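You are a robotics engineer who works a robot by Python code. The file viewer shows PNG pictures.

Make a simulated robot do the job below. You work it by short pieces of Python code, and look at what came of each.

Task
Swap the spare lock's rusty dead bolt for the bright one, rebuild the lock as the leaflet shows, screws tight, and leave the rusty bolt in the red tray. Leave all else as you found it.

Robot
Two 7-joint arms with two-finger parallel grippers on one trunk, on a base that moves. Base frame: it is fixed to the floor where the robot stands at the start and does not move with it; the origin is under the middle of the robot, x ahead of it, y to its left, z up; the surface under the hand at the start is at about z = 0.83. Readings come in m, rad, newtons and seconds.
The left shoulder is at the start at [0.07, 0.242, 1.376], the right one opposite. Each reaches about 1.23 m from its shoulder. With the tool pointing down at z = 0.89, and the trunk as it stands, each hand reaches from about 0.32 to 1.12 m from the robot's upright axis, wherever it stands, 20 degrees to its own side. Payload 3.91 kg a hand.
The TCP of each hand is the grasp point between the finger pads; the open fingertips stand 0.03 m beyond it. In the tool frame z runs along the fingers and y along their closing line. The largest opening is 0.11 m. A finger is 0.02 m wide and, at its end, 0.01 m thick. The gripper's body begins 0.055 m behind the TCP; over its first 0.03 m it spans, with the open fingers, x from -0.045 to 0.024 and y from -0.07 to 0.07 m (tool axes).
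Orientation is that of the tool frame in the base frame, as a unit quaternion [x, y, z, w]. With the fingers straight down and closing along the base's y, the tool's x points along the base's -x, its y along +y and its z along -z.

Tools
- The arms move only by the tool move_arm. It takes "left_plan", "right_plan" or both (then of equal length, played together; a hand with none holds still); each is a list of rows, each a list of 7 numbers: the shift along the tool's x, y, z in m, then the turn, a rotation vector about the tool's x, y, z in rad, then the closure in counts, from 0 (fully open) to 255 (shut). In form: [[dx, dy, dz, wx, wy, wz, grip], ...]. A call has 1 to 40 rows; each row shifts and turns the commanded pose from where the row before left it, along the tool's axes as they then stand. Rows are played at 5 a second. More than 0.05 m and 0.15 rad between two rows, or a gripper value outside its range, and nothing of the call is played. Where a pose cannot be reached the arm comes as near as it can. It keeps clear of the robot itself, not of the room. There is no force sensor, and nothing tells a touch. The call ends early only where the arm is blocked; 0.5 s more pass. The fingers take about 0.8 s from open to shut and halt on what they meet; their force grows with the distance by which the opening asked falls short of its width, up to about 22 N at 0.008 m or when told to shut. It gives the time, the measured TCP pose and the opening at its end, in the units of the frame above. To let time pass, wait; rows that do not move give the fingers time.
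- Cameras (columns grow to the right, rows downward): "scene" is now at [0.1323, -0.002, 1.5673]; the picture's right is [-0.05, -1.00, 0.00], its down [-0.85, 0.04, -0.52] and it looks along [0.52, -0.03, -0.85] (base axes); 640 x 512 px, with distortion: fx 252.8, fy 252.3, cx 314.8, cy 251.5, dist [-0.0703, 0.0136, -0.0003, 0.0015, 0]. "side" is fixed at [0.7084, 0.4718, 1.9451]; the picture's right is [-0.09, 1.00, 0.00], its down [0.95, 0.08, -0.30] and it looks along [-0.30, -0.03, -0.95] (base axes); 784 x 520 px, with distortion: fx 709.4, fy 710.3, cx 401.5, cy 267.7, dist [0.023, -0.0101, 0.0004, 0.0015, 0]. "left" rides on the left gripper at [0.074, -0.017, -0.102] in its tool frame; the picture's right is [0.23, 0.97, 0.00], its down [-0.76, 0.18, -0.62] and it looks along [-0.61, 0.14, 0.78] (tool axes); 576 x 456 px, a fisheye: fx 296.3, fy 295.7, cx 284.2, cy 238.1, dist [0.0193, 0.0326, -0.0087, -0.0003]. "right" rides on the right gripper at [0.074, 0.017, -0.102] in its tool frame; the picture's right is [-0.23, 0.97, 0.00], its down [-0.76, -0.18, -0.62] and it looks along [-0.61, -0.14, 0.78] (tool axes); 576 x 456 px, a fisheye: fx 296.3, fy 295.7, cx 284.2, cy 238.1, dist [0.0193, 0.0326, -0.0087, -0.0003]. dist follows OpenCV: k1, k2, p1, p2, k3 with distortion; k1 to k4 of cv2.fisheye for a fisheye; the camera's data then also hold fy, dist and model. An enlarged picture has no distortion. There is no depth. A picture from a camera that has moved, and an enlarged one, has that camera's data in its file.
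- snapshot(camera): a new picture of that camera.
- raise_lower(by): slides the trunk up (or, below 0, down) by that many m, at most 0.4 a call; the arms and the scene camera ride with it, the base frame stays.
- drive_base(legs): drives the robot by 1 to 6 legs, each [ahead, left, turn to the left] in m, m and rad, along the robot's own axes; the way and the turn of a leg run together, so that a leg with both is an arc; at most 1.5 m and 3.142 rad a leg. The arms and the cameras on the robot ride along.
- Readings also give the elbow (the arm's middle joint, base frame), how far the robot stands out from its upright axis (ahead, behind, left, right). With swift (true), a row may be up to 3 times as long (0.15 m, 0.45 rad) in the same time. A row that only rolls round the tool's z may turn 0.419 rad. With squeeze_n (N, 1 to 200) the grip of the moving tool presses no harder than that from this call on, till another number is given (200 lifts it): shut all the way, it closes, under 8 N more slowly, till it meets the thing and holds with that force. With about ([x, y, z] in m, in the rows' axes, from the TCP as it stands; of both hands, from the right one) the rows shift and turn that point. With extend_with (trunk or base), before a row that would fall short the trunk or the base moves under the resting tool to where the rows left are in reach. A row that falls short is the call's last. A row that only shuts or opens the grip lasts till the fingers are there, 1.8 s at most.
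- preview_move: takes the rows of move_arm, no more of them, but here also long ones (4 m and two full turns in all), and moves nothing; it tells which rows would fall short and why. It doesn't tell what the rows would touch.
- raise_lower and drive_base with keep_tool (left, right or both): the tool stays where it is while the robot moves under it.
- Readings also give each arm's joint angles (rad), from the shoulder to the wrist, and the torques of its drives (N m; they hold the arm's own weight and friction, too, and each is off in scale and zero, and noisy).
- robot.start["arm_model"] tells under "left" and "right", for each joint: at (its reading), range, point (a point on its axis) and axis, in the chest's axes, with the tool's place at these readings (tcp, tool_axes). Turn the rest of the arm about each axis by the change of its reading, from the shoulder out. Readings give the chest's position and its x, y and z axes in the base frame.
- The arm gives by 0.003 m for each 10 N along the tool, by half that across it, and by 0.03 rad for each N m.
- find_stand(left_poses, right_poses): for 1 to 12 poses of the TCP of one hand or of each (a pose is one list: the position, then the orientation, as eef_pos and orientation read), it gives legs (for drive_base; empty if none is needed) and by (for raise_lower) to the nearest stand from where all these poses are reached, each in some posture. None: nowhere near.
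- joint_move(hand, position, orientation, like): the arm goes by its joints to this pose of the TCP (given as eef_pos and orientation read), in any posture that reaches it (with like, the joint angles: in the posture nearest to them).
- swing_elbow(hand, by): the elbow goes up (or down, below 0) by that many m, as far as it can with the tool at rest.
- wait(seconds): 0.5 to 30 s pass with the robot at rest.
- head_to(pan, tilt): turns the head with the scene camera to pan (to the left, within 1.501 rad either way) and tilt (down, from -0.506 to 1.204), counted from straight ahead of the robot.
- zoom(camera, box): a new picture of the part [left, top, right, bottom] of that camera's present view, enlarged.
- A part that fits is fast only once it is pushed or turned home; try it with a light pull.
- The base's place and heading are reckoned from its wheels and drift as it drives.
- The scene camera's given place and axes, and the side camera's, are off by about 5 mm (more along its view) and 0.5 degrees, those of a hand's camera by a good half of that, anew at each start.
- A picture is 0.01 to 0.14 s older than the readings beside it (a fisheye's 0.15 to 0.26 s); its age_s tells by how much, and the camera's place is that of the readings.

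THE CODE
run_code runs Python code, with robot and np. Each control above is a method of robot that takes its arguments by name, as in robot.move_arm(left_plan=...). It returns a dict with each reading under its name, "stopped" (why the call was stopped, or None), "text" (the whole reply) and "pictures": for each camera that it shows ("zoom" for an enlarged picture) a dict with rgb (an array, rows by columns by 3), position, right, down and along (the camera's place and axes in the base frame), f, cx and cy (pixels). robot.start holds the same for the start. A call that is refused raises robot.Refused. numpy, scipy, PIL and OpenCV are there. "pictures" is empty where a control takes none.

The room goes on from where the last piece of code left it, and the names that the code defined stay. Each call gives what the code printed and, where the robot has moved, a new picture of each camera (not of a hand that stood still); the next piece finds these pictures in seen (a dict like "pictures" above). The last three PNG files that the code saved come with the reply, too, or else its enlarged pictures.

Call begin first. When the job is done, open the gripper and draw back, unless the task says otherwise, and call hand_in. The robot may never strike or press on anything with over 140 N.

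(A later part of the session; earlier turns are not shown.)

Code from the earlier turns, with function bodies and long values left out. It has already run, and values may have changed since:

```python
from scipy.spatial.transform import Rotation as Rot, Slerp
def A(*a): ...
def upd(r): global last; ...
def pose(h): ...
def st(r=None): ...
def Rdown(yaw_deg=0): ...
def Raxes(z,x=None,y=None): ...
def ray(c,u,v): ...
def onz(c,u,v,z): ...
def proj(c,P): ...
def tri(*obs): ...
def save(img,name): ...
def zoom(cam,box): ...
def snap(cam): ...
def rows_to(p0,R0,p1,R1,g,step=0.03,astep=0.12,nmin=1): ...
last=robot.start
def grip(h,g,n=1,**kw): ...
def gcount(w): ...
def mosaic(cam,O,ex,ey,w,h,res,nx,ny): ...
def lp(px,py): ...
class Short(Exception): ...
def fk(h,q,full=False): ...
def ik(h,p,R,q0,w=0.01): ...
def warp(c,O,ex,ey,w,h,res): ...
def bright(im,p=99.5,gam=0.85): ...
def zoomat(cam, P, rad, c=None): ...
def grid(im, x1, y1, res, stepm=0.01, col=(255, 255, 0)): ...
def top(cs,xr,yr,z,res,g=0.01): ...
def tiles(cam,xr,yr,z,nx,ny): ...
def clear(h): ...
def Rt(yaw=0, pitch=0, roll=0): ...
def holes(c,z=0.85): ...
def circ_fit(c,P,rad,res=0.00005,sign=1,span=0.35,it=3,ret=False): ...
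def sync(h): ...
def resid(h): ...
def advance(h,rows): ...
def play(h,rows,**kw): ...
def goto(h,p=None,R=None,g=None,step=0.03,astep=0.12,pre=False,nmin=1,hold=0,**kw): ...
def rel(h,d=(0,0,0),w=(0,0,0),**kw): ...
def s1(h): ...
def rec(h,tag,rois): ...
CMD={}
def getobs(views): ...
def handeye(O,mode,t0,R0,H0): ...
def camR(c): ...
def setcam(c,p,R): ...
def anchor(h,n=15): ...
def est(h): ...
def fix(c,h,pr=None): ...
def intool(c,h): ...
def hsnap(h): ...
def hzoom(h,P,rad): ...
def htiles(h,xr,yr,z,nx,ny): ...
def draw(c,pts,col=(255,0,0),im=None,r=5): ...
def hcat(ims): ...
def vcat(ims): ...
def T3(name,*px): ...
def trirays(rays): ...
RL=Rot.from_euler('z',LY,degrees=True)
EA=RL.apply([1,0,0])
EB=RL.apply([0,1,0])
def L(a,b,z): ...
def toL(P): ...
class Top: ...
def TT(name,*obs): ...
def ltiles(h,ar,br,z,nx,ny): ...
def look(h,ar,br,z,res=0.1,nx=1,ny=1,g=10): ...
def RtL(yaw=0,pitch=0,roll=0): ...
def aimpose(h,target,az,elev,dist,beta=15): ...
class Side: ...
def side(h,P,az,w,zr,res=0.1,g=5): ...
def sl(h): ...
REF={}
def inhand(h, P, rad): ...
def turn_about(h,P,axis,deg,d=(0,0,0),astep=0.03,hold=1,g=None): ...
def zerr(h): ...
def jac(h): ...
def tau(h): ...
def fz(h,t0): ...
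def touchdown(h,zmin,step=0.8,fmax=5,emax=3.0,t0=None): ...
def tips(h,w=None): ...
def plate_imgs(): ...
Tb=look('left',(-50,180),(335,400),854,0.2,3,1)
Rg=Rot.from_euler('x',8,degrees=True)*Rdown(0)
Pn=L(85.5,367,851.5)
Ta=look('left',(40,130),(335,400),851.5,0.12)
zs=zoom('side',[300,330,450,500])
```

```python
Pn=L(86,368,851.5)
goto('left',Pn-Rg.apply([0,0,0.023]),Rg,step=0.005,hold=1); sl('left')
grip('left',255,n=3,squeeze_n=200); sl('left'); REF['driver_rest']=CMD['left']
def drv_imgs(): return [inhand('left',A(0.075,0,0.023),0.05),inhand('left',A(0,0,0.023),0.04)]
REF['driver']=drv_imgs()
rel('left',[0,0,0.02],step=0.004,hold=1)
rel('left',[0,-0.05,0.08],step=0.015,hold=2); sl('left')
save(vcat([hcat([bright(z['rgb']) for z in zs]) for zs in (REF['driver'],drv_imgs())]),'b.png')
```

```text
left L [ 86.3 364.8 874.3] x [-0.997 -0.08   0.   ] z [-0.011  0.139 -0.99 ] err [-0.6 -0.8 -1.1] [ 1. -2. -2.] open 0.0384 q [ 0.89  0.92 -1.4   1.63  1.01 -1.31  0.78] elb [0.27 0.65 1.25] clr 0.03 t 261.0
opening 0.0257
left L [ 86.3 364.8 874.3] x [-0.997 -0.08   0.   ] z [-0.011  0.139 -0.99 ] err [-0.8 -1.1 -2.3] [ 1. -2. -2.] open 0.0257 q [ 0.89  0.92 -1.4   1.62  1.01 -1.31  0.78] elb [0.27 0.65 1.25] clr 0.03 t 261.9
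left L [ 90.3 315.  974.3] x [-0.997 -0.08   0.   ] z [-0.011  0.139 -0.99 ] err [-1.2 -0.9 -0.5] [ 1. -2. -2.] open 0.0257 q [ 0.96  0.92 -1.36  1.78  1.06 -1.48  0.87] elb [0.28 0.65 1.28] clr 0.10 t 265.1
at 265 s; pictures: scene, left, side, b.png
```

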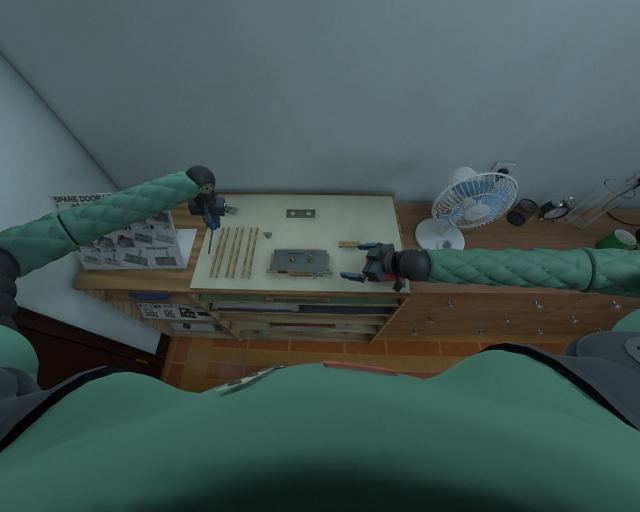

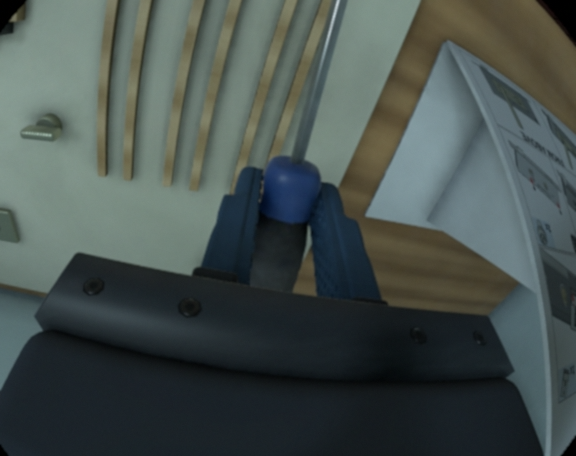

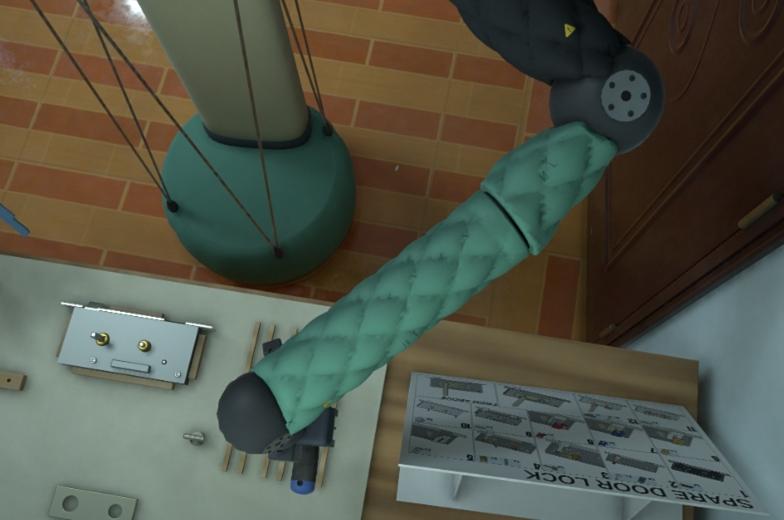

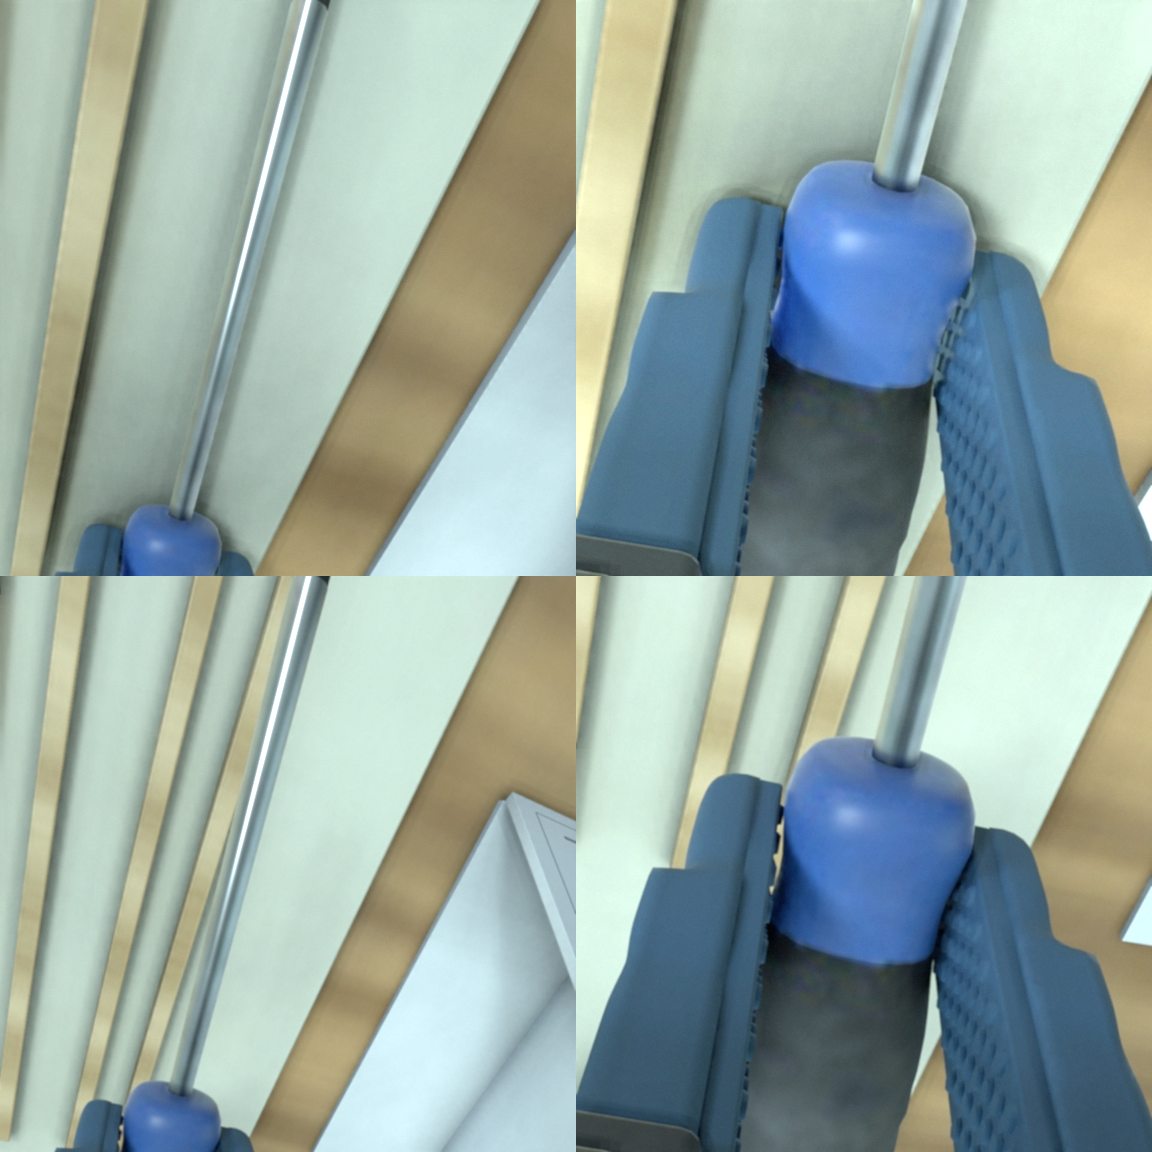

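```python
for yaw in (-90,-70,-50):
    print(yaw, ik('left',L(70,70,1040),RtL(yaw,90),np.array(last['left_joint angles'])))
    q,_=ik('left',L(70,70,1040),RtL(yaw,90),np.array(last['left_joint angles'])); print('  elbow',fk('left',q,True)[2][3])
goto('left',L(70,150,1060),RtL(-45,45),pre=True)
goto('left',L(70,150,1060),RtL(-45,45)); sl('left')
goto('left',L(70,70,1040),RtL(-70,90),pre=True)
```

```text
-90 (array([ 1.1345,  0.819 , -1.8193,  1.6398,  0.1657,  0.8391,  0.83  ]), np.float64(0.00011932080306307188))
  elbow [0.3453 0.6106 1.3027]
-70 (array([ 0.9216,  0.8955, -1.5897,  1.7843,  0.3774,  0.4989,  0.5922]), np.float64(0.00010351868002536345))
  elbow [0.2826 0.6391 1.2558]
-50 (array([ 0.4366,  0.8356, -1.0298,  1.9039,  0.5482,  0.1462,  0.2476]), np.float64(8.554289758796079e-05))
  elbow [0.1713 0.6202 1.1362]
every row is in reach
left L [  70.  150. 1060.] x [-0.5    0.5   -0.707] z [ 0.5   -0.5   -0.707] err [-1.6  0.9 -1.2] [-5. -8.  3.] open 0.0257 q [ 0.88  1.02 -1.33  2.08  0.86 -0.66  0.31] elb [0.23 0.68 1.28] clr 0.20 t 267.8
every row is in reach
at 268 s; pictures: scene, left, side
```

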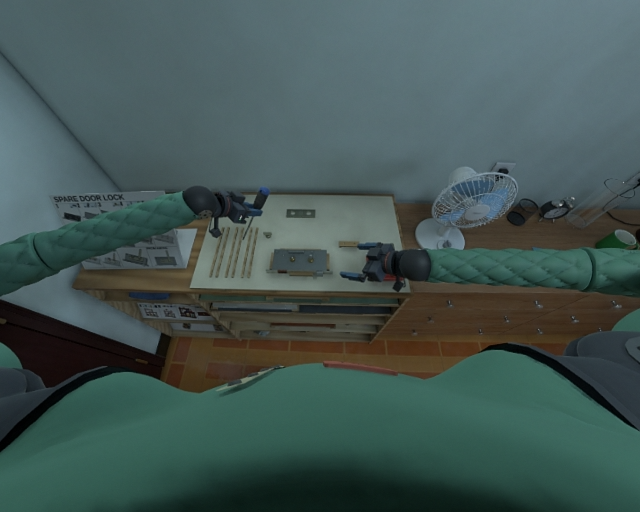

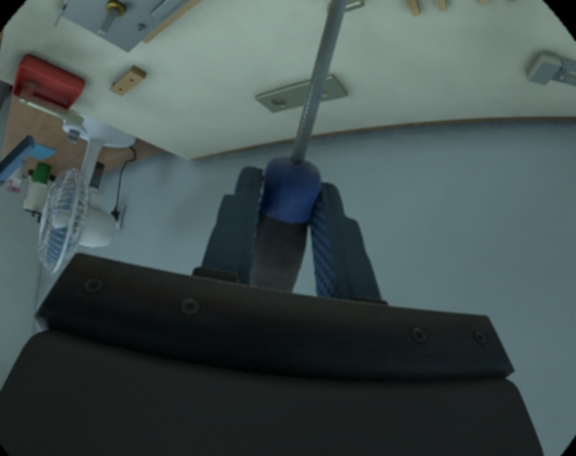

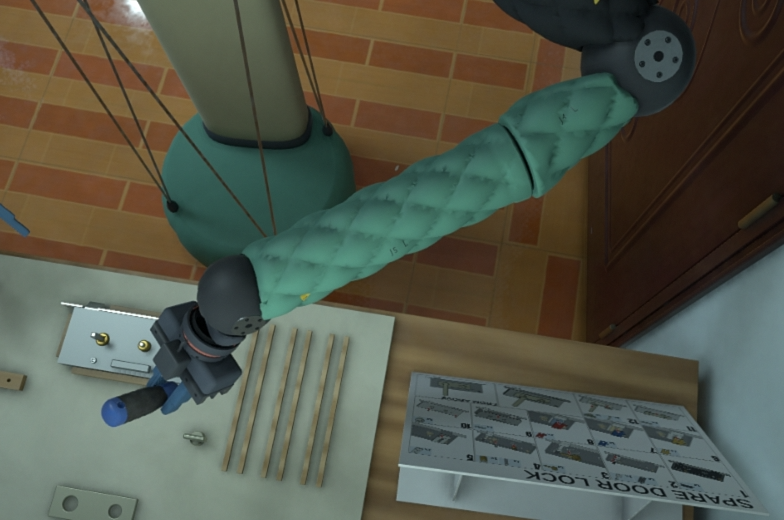

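```python
goto('left',L(70,40,1030),RtL(-90,55),hold=2); sl('left')
pl,Rl=est('left'); N=pl+Rl.apply([0,0,0.023]); D=Rl.apply([1,0,0])   # neck point, direction to tip
Rr=RtL(90,35); print(D,Rr.apply([0,0,1]))
goto('right',L(0,-200,1120),RtL(80,40),g=0); sl('right')
goto('right',N-D*0.15,Rr,hold=2); sl('right')
def axis_view(c,N,D,s0,s1,w,res=0.15):
    # flat view on the plane through the axis that faces the camera; rows run along the axis, columns across
    v=N-c['position']; n=v-D*(v@D); n/=np.linalg.norm(n); e=np.cross(n,D)
    im,m=warp(c,N+D*s0/1000-e*w/2000,e,D,w/1000,(s1-s0)/1000,res/1000); im[~m]=0
    return grid(bright(im),-s0/1000,w/2000,res/1000,0.01),e
ims=[]
c=hzoom('right',N+D*0.0,0.09); im,e=axis_view(c,N,D,-100,130,60,0.25); ims.append(im); print('e',RL.inv().apply(e))
goto('right',R=Rr*Rot.from_euler('z',70,degrees=True),hold=2); sl('right')
c=hzoom('right',N+D*0.0,0.09); im,e=axis_view(c,N,D,-100,130,60,0.25); ims.append(im); print('e',RL.inv().apply(e))
goto('right',R=Rr*Rot.from_euler('z',-70,degrees=True),hold=2); sl('right')
c=hzoom('right',N+D*0.0,0.09); im,e=axis_view(c,N,D,-100,130,60,0.25); ims.append(im); print('e',RL.inv().apply(e))
save(hcat(ims),'a.png')
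```

```text
left L [  70.   40. 1030.] x [ 0.     0.574 -0.819] z [ 0.    -0.819 -0.574] err [ 0.2 -0.9 -0.8] [ 2. -4.  3.] open 0.0257 q [ 0.95  0.82 -1.41  1.82  1.92 -0.72 -1.1 ] elb [0.32 0.61 1.25] clr 0.15 t 270.6
[ 0.0465  0.5723 -0.8187] [ 0.046   0.5717 -0.8192]
right L [  -0. -200. 1120.] x [-0.133 -0.754 -0.643] z [ 0.112  0.633 -0.766] err [-0.4  0.2  0.5] [0. 1. 4.] open 0.1097 q [ 1.42  1.12 -1.87  2.23  1.4  -0.59 -0.25] elb [ 0.25 -0.71  1.43] clr 0.18 t 272.9
right L [  70.   -65.2 1139.4] x [ 0.    -0.819 -0.574] z [-0.     0.574 -0.819] err [-1.4 -2.6  3. ] [ 3. -3.  1.] open 0.1097 q [ 1.5   0.79 -1.84  2.04  1.55 -0.72 -0.31] elb [ 0.39 -0.6   1.44] clr 0.20 t 275.6
e [-0.9789  0.1674  0.1168]
right L [  70.   -65.2 1139.4] x [-0.94  -0.28  -0.196] z [-0.     0.574 -0.819] err [ 0.7 -0.4  0.8] [ 2. -0.  3.] open 0.1097 q [ 1.49  0.79 -1.83  2.03  1.56 -0.72  0.89] elb [ 0.39 -0.6   1.44] clr 0.20 t 278.5
e [-0.1475  0.8098  0.5678]
right L [  70.   -65.2 1139.4] x [ 0.94  -0.28  -0.196] z [-0.     0.574 -0.819] err [-1.1 -1.2  1.8] [-2. -5.  1.] open 0.1097 q [ 1.48  0.79 -1.83  2.03  1.54 -0.72 -1.54] elb [ 0.39 -0.6   1.44] clr 0.20 t 283.5
e [-0.5228 -0.6978 -0.4896]
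at 284 s; pictures: scene, right, left, side, a.png
```

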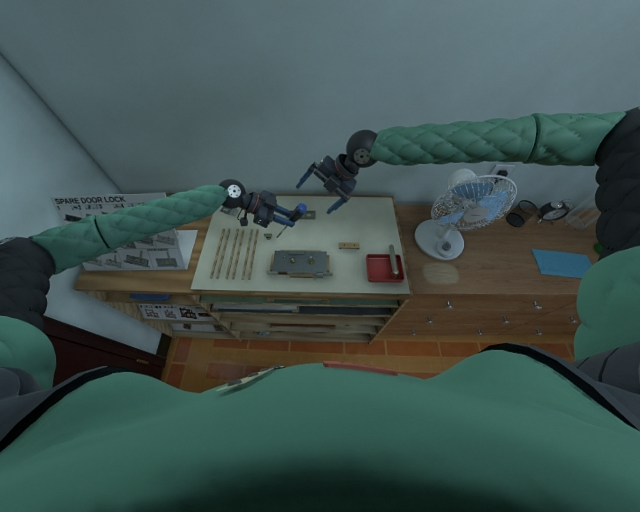

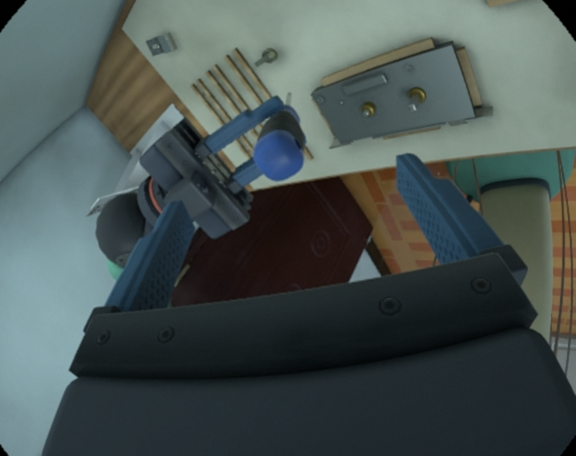

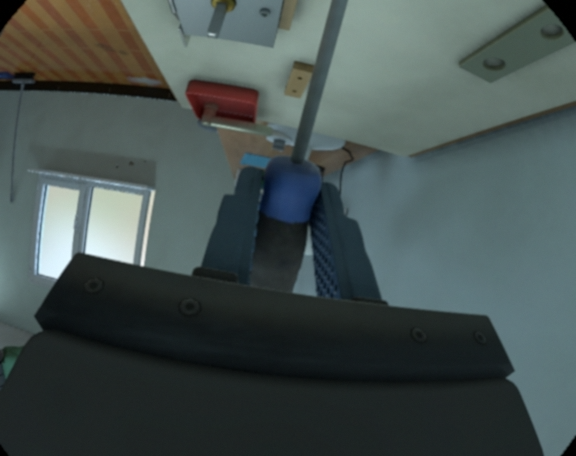

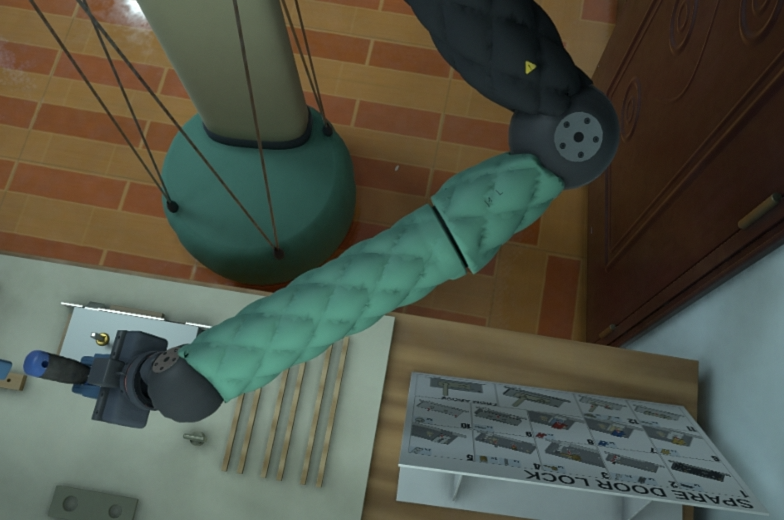

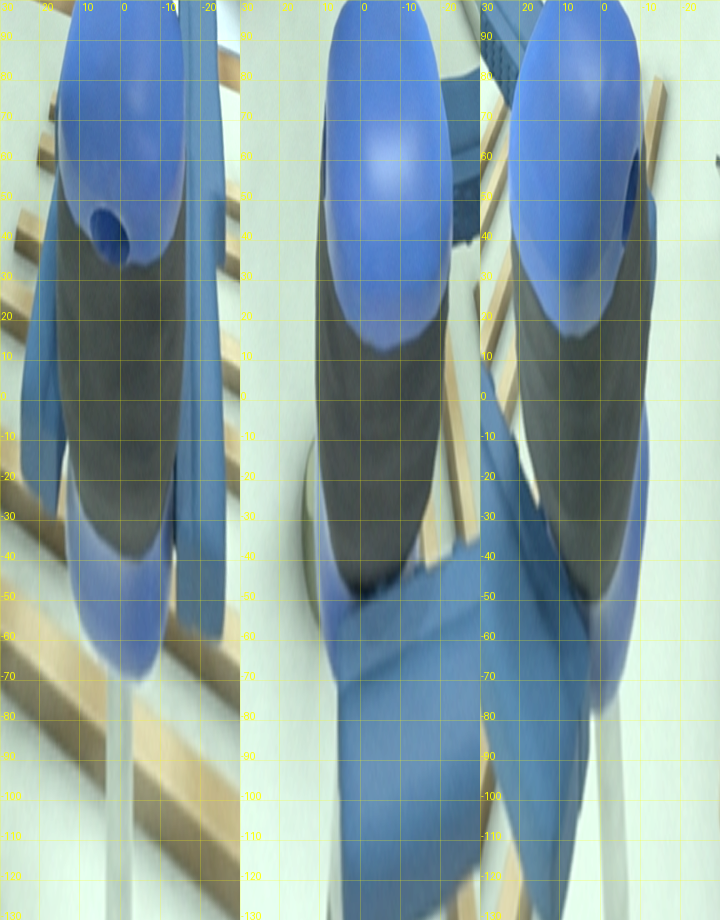

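```python
zl=Rl.apply([0,0,1])
N2=N-0.0032*zl; D2=D+0.062*zl; D2/=np.linalg.norm(D2)
Rr=Raxes(D2,y=RtL(90,35).apply([0,1,0]))
ims=[]
for ang in (-80,-50,60,0):
    goto('right',N2-D2*0.135,Rr*Rot.from_euler('z',ang,degrees=True),hold=2); sl('right')
    c=hzoom('right',N2+D2*0.0,0.07); im,e=axis_view(c,N2,D2,-100,130,60,0.25); ims.append(im); print('e',RL.inv().apply(e))
c=zoomat('scene',N2-D2*0.02,0.15); im,e=axis_view(c,N2,D2,-160,130,90,0.3); ims.append(im); print('e',RL.inv().apply(e))
save(hcat(ims),'a.png')
```

```text
right L [  70.   -47.  1133.5] x [ 0.985 -0.148 -0.09 ] z [ 0.001  0.522 -0.853] err [-1.6 -2.2  2.4] [-2. -2.  4.] open 0.1097 q [ 1.5   0.74 -1.83  2.02  1.51 -0.78 -1.64] elb [ 0.41 -0.58  1.44] clr 0.21 t 284.6
e [-0.3691 -0.7924 -0.4857]
right L [  70.   -47.  1133.5] x [ 0.766 -0.548 -0.335] z [ 0.001  0.522 -0.853] err [-1.6  0.1  2.7] [ 1. -1.  2.] open 0.1097 q [ 1.51  0.74 -1.83  2.03  1.51 -0.78 -1.11] elb [ 0.41 -0.58  1.44] clr 0.21 t 286.5
e [-0.7835 -0.5296 -0.325 ]
right L [  70.   -47.  1133.5] x [-0.866 -0.426 -0.262] z [ 0.001  0.522 -0.853] err [-0.9 -0.6  0.6] [-0. -0.  1.] open 0.1097 q [ 1.47  0.75 -1.79  2.02  1.49 -0.8   0.8 ] elb [ 0.41 -0.58  1.43] clr 0.20 t 290.1
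e [-0.3164  0.809   0.4954]
right L [  70.   -47.  1133.5] x [ 0.    -0.853 -0.522] z [ 0.001  0.522 -0.853] err [-0.8 -0.9  1.1] [ 1. -3.  9.] open 0.1097 q [ 1.48  0.74 -1.8   2.02  1.5  -0.79 -0.26] elb [ 0.41 -0.58  1.43] clr 0.20 t 292.4
e [-0.98    0.1702  0.1036]
e [0.4379 0.7665 0.4699]
at 292 s; pictures: scene, right, side, a.png
```

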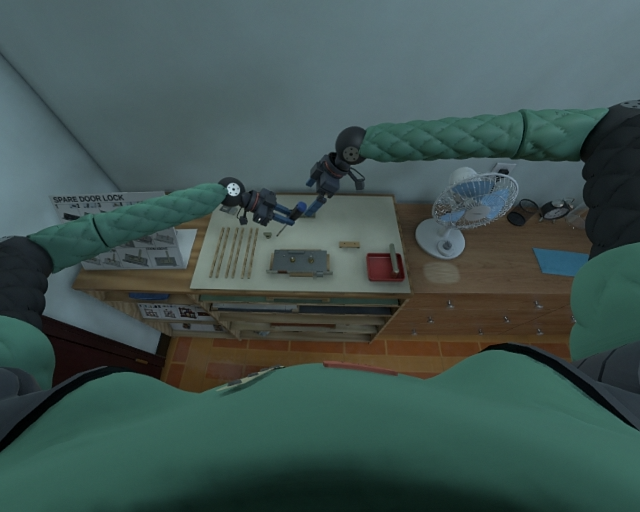

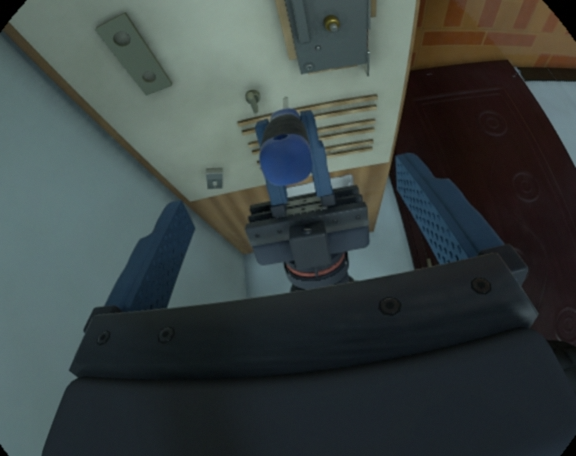

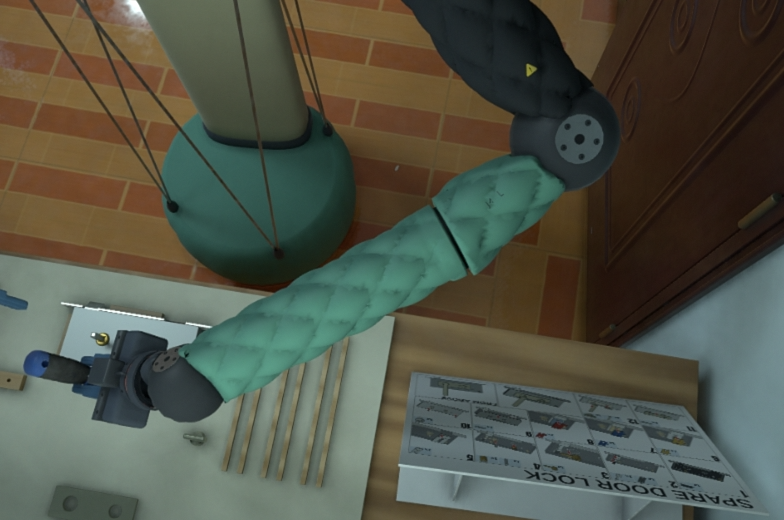

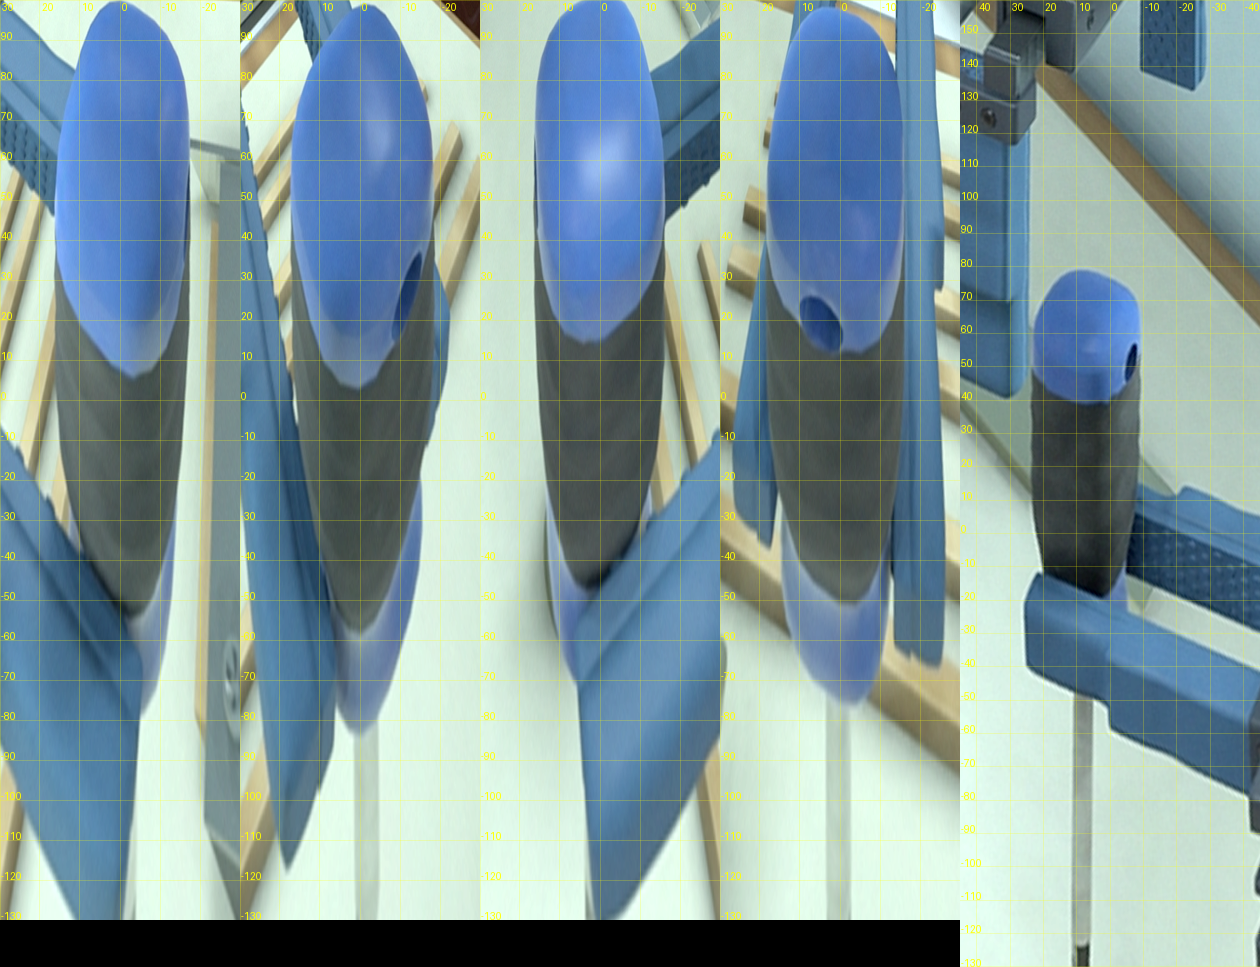

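```python
N3=N2+EA*0.0005
goto('right',N3-D2*0.12,Rr,g=gcount(0.055)); 
goto('right',N3-D2*0.047,Rr,step=0.01,hold=2); sl('right')
c=zoomat('scene',N2-D2*0.02,0.11); i0=bright(c['rgb'])
grip('right',255,n=3,squeeze_n=200); sl('right'); sl('left')
REF['hand_over']=(CMD['left'],CMD['right'])
c=zoomat('scene',N2-D2*0.02,0.11); i1=bright(c['rgb'])
save(hcat([i0,i1]),'a.png')
```

```text
right L [  70.5   -1.  1058.5] x [ 0.    -0.853 -0.522] z [ 0.001  0.522 -0.853] err [-0.3 -2.5  1.8] [ 2. -3.  6.] open 0.0551 q [ 1.39  0.64 -1.84  1.92  1.39 -0.72 -0.21] elb [ 0.44 -0.53  1.39] clr 0.17 t 295.7
opening 0.0315
right L [  70.5   -1.  1058.5] x [ 0.    -0.853 -0.522] z [ 0.001  0.522 -0.853] err [-0.3 -2.8  2.3] [ 1. -3.  9.] open 0.0315 q [ 1.39  0.64 -1.84  1.92  1.39 -0.73 -0.2 ] elb [ 0.44 -0.53  1.39] clr 0.17 t 296.9
left L [  70.   40. 1030.] x [ 0.     0.574 -0.819] z [ 0.    -0.819 -0.574] err [-0.1  2.  -1. ] [-1. -3. -3.] open 0.0257 q [ 0.95  0.82 -1.41  1.82  1.92 -0.71 -1.1 ] elb [0.31 0.61 1.25] clr 0.15 t 296.9
at 297 s; pictures: scene, right, side, a.png
```

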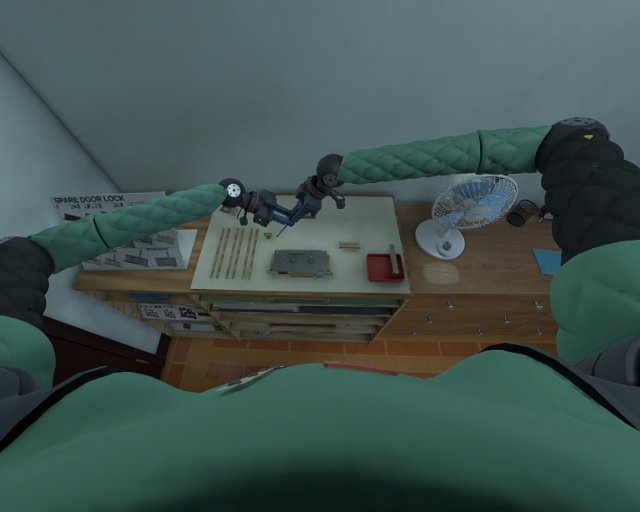

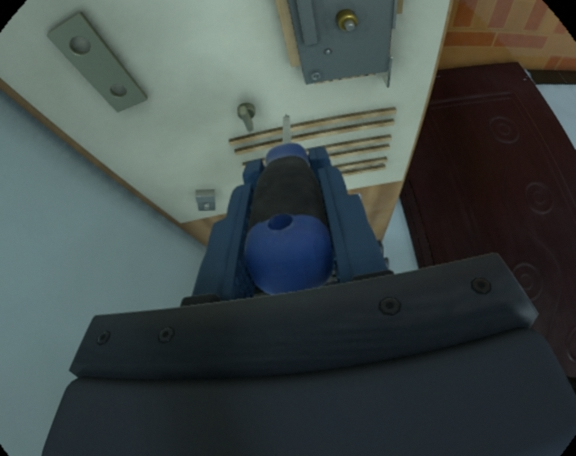

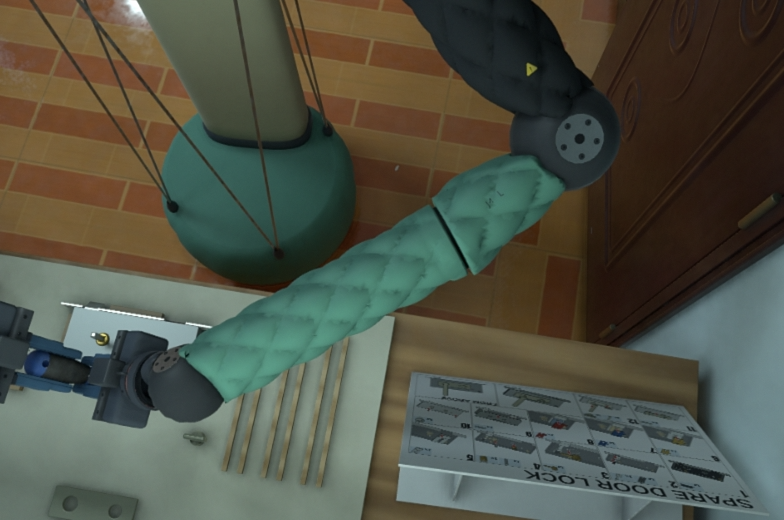

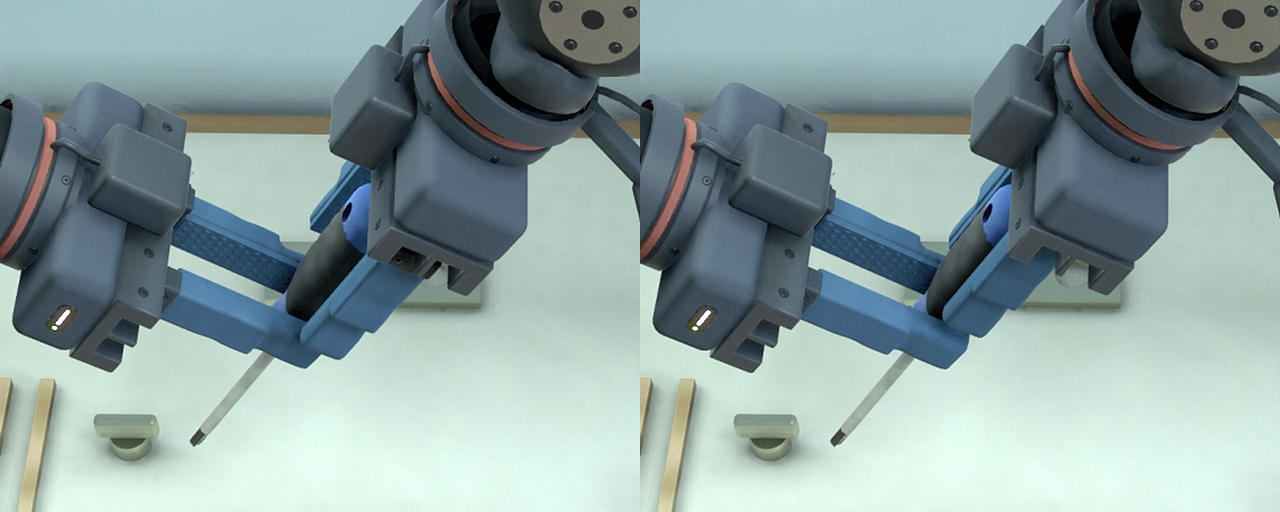

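```python
def tip_img(): return inhand('right',A(0,0,0.15),0.02)
z0=tip_img()
grip('left',gcount(0.05),n=3)
z1=tip_img()
p,R=CMD['left']; goto('left',p-R.apply([0,0,0.07]),step=0.015)
goto('left',L(60,200,1060),g=0); sl('left')
goto('right',L(60,40,1090),RtL(90),hold=1,step=0.02,astep=0.08); sl('right')
z2=tip_img()
save(hcat([draw(z,[[0,0,0.166],[0,0,0.14]]) for z in (z0,z1,z2)]),'a.png')
```

```text
opening 0.0498
left L [  60.  200. 1060.] x [ 0.     0.574 -0.819] z [ 0.    -0.819 -0.574] err [-0.3  1.4  0.1] [-4. -0. -3.] open 0.1094 q [ 0.9   1.04 -1.29  1.82  2.12 -0.88 -1.34] elb [0.23 0.69 1.29] clr 0.07 t 301.2
right L [  60.   40. 1090.] x [ 0. -1.  0.] z [ 0. -0. -1.] err [-0.1 -1.   3.8] [ 0. -3.  5.] open 0.0315 q [ 1.58  0.37 -1.94  1.86  1.46 -1.21  0.01] elb [ 0.5  -0.4   1.47] clr 0.28 t 303.2
at 303 s; pictures: scene, right, left, side, a.png
```

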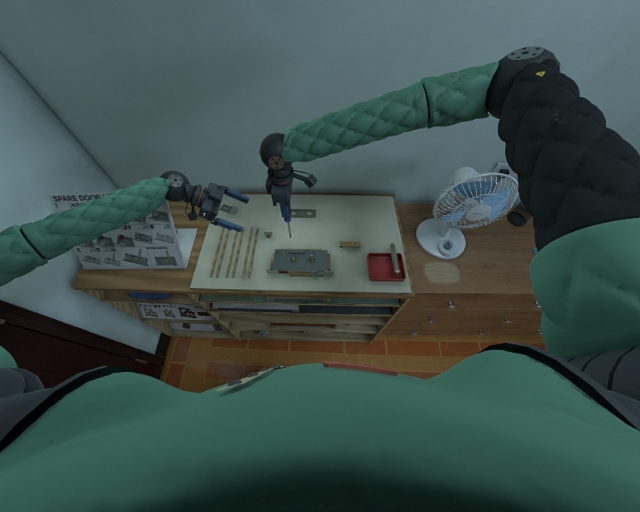

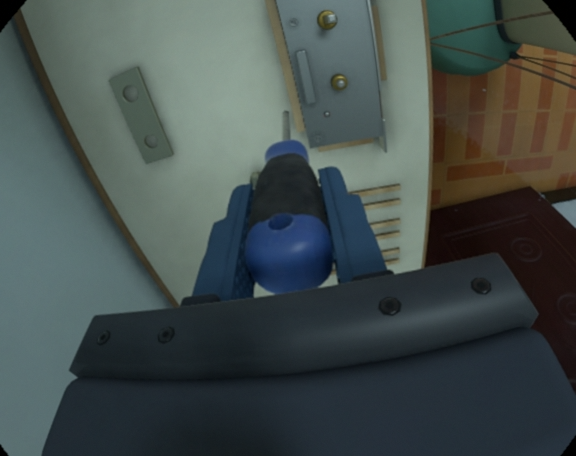

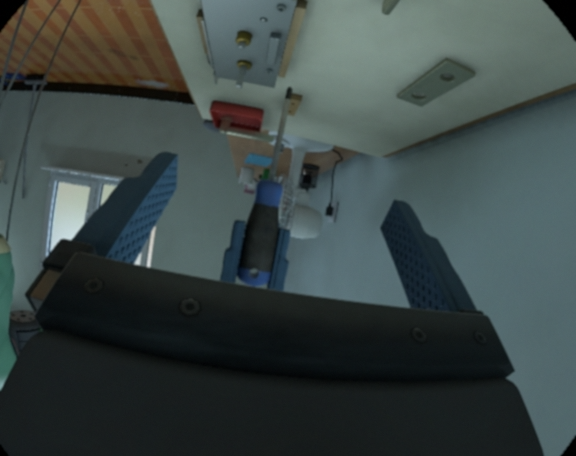

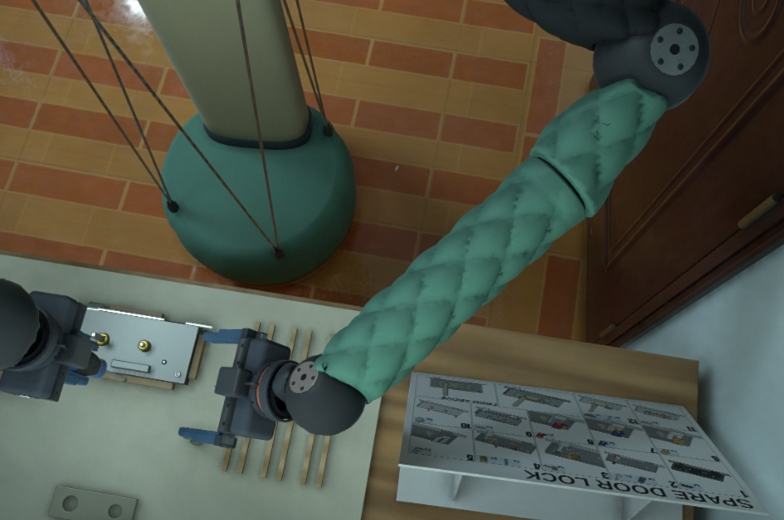

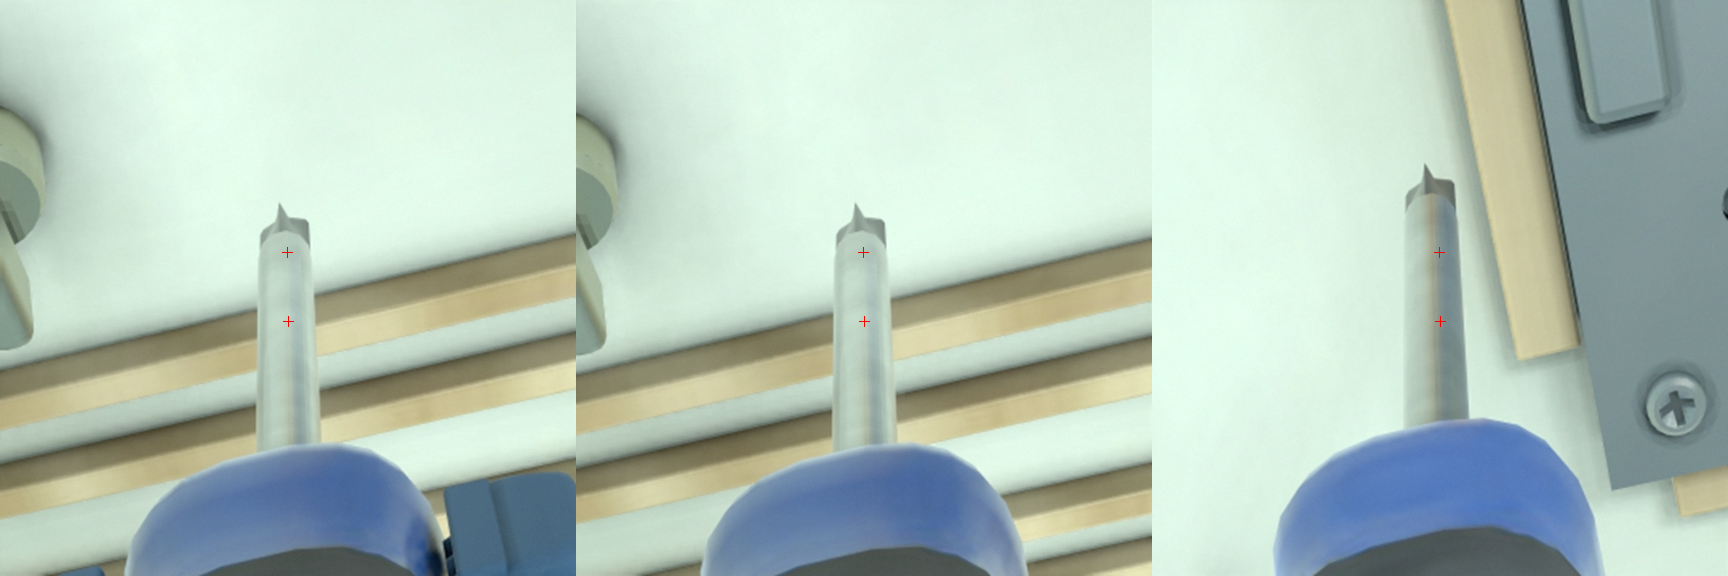

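```python
upd(robot.wait(seconds=3)); z3=tip_img()
p,R=aimpose('left',L(40,90,900),-90,20,0.24); print(toL(p))
goto('right',L(60,60,1075),RtL(90),hold=1)
goto('left',p+EB*0.02,R,hold=2); sl('left')
ims=[]; SV=[]
for yaw in (90,180,0):
    goto('right',L(60,60,1075),RtL(yaw),hold=2,astep=0.14); sl('right')
    S=side('left',L(60,60,0),-90,30,(895,975),0.08); ims.append(S.im); SV.append(S)
z4=tip_img()
save(hcat(ims),'a.png'); save(hcat([draw(z,[[0,0,0.166],[0,0,0.14]]) for z in (z2,z3,z4)]),'b.png')
```

```text
[ 57.0713 193.1267 982.7047]
left L [ 57.1 213.1 982.7] x [ 0.     0.574 -0.819] z [-0.    -0.819 -0.574] err [-0.6  0.4 -1.2] [-4. -0. -3.] open 0.1094 q [ 0.82  1.   -1.3   1.72  2.14 -0.86 -1.47] elb [0.23 0.68 1.26] clr 0.02 t 308.3
right L [  60.   60. 1075.] x [ 0. -1. -0.] z [ 0.  0. -1.] err [-1.1 -1.6  2.7] [ 2. -4.  5.] open 0.0315 q [ 1.56  0.33 -1.94  1.82  1.44 -1.2   0.02] elb [ 0.51 -0.38  1.46] clr 0.27 t 309.5
right L [  60.   60. 1075.] x [ 1.  0. -0.] z [-0. -0. -1.] err [-0.9 -1.1  2.9] [ 4. -2.  0.] open 0.0315 q [ 1.59  0.31 -2.    1.82  1.48 -1.15 -1.54] elb [ 0.51 -0.38  1.47] clr 0.29 t 312.7
NOTE ['right hand out of reach, approached as far as the arm can: row 11 (row 11: joint 7 at its end (1 is at the shoulder); short by 0.0 m and 0.052 rad)']
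left [0.5988 0.2364 0.982 ] x [ 0.047  0.568 -0.821] z [-0.068 -0.819 -0.57 ] open 0.1094 q [ 0.82  1.   -1.3   1.72  2.14 -0.86 -1.46] elb [0.23 0.68 1.26]
right [0.5885 0.0817 1.0772] x [ 0.201  0.98  -0.001] z [ 0.004 -0.002 -1.   ] open 0.0315 q [ 1.7   0.26 -2.12  1.82  1.56 -1.04 -2.98] elb [ 0.52 -0.35  1.52]
t 315.5 stopped None base [-0.0842, -0.0022, -0.001] chest [-0.0667, 0.0052, 1.4762]
Traceback (most recent call last):
  File "code53", line 7, in <module>
    goto('right',L(60,60,1075),RtL(yaw),hold=2,astep=0.14); sl('right')
    ~~~~^^^^^^^^^^^^^^^^^^^^^^^^^^^^^^^^^^^^^^^^^^^^^^^^^^
Short: None['right hand out of reach, approached as far as the arm can: row 11 (row 11: joint 7 at its end (1 is at the shoulder); short by 0.0 m and 0.052 rad)']
at 316 s; pictures: scene, right, left, side, 597_zoom.png, 602_zoom.png, 605_zoom.png
```

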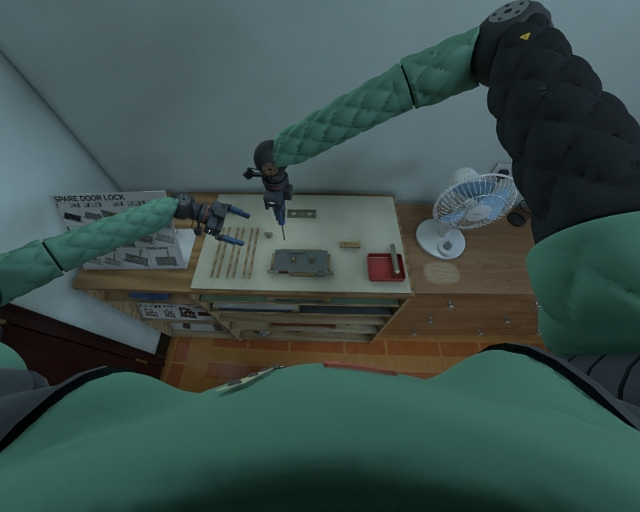

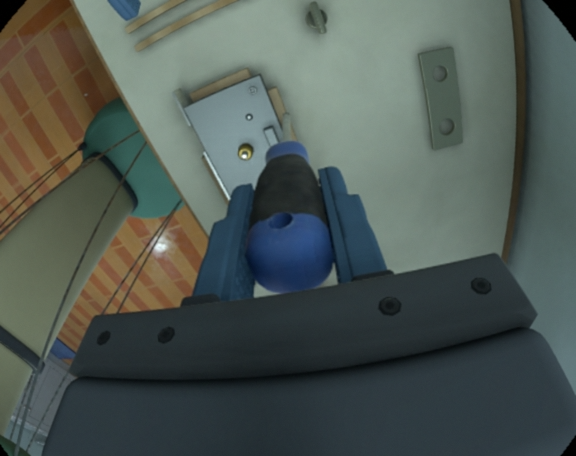

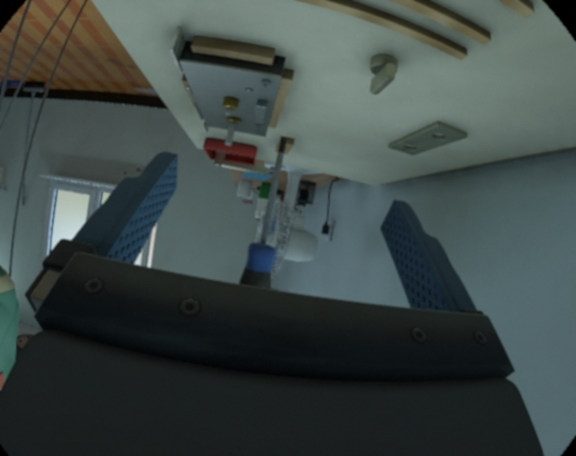

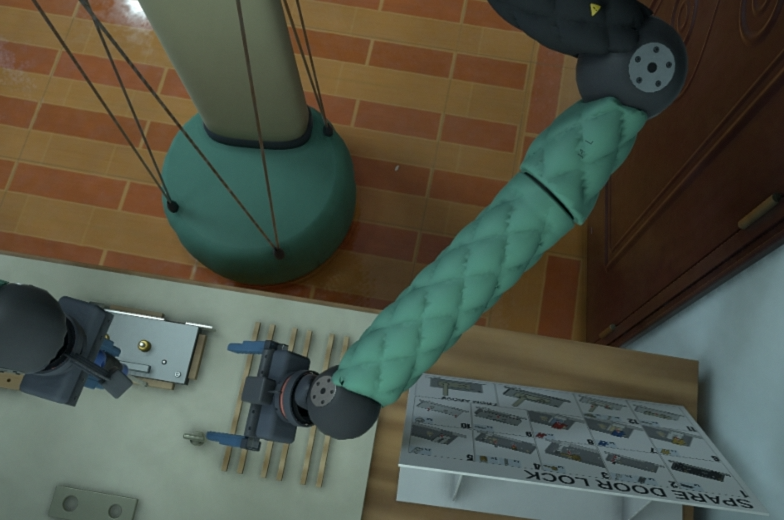

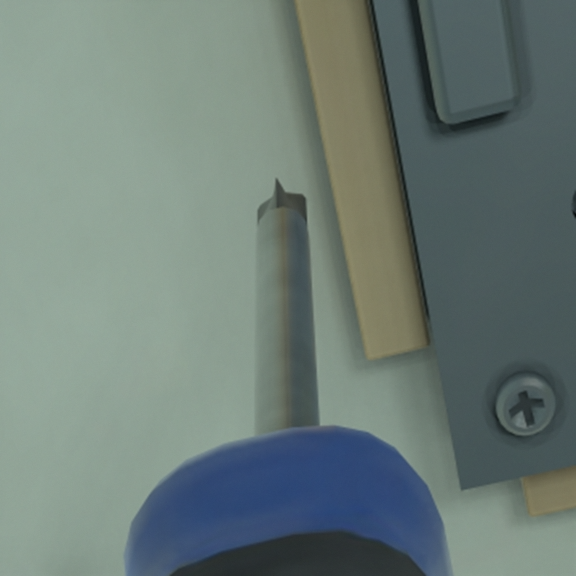

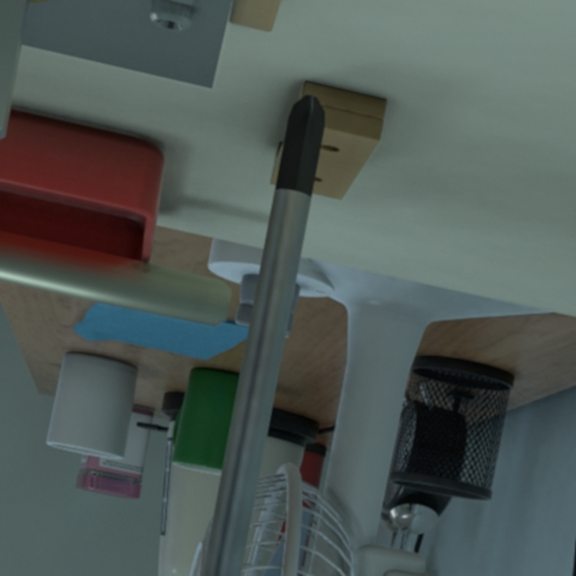

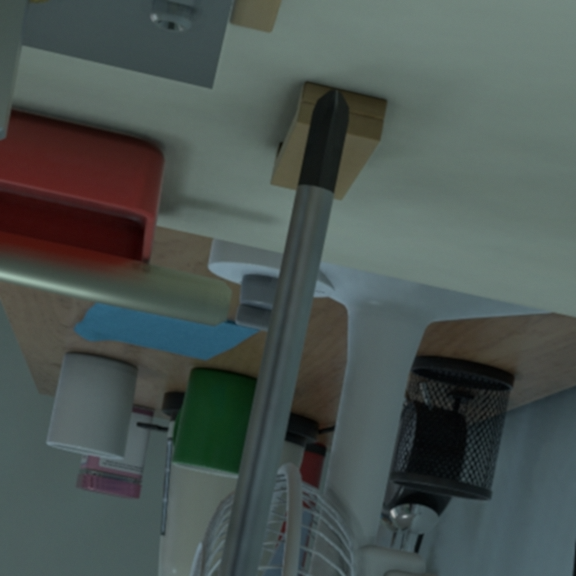

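```python
p,R=aimpose('left',L(40,88,890),-55,20,0.235); print(toL(p))
goto('left',p,R,hold=2); sl('left')
zs=[tip_img()]
for yaw in (200,90):
    goto('right',L(60,60,1075),RtL(yaw),hold=2,astep=0.14); sl('right')
zs.append(tip_img()); upd(robot.wait(seconds=10)); zs.append(tip_img())
save(hcat([draw(z,[[0,0,0.166],[0,0,0.14]]) for z in zs]),'b.png')
S=side('left',L(60,60,0),-55,30,(895,975),0.08)
save(hcat([s.im for s in SV]+[S.im]),'a.png')
```

```text
[ -2.4721 178.4194 970.9946]
left L [ -2.5 178.4 971. ] x [-0.329  0.47  -0.819] z [ 0.47  -0.671 -0.574] err [-1.4  0.5 -1. ] [-1. -1. -1.] open 0.1094 q [ 0.73  1.11 -1.4   2.04  1.04 -0.26 -0.11] elb [0.17 0.71 1.27] clr 0.15 t 318.2
right L [  60.   60. 1075.] x [ 0.94   0.342 -0.   ] z [-0.  0. -1.] err [ 1.6  0.  -0.1] [-0.  2. 10.] open 0.0315 q [ 1.69  0.26 -2.12  1.8   1.56 -1.04 -1.9 ] elb [ 0.52 -0.35  1.52] clr 0.34 t 320.3
right L [  60.   60. 1075.] x [-0. -1. -0.] z [-0.  0. -1.] err [ 1.7 -0.1  0.4] [3. 0. 2.] open 0.0315 q [ 1.7   0.26 -2.12  1.81  1.57 -1.03  0.03] elb [ 0.52 -0.35  1.52] clr 0.34 t 323.6
at 334 s; pictures: scene, right, left, side, b.png, a.png
```

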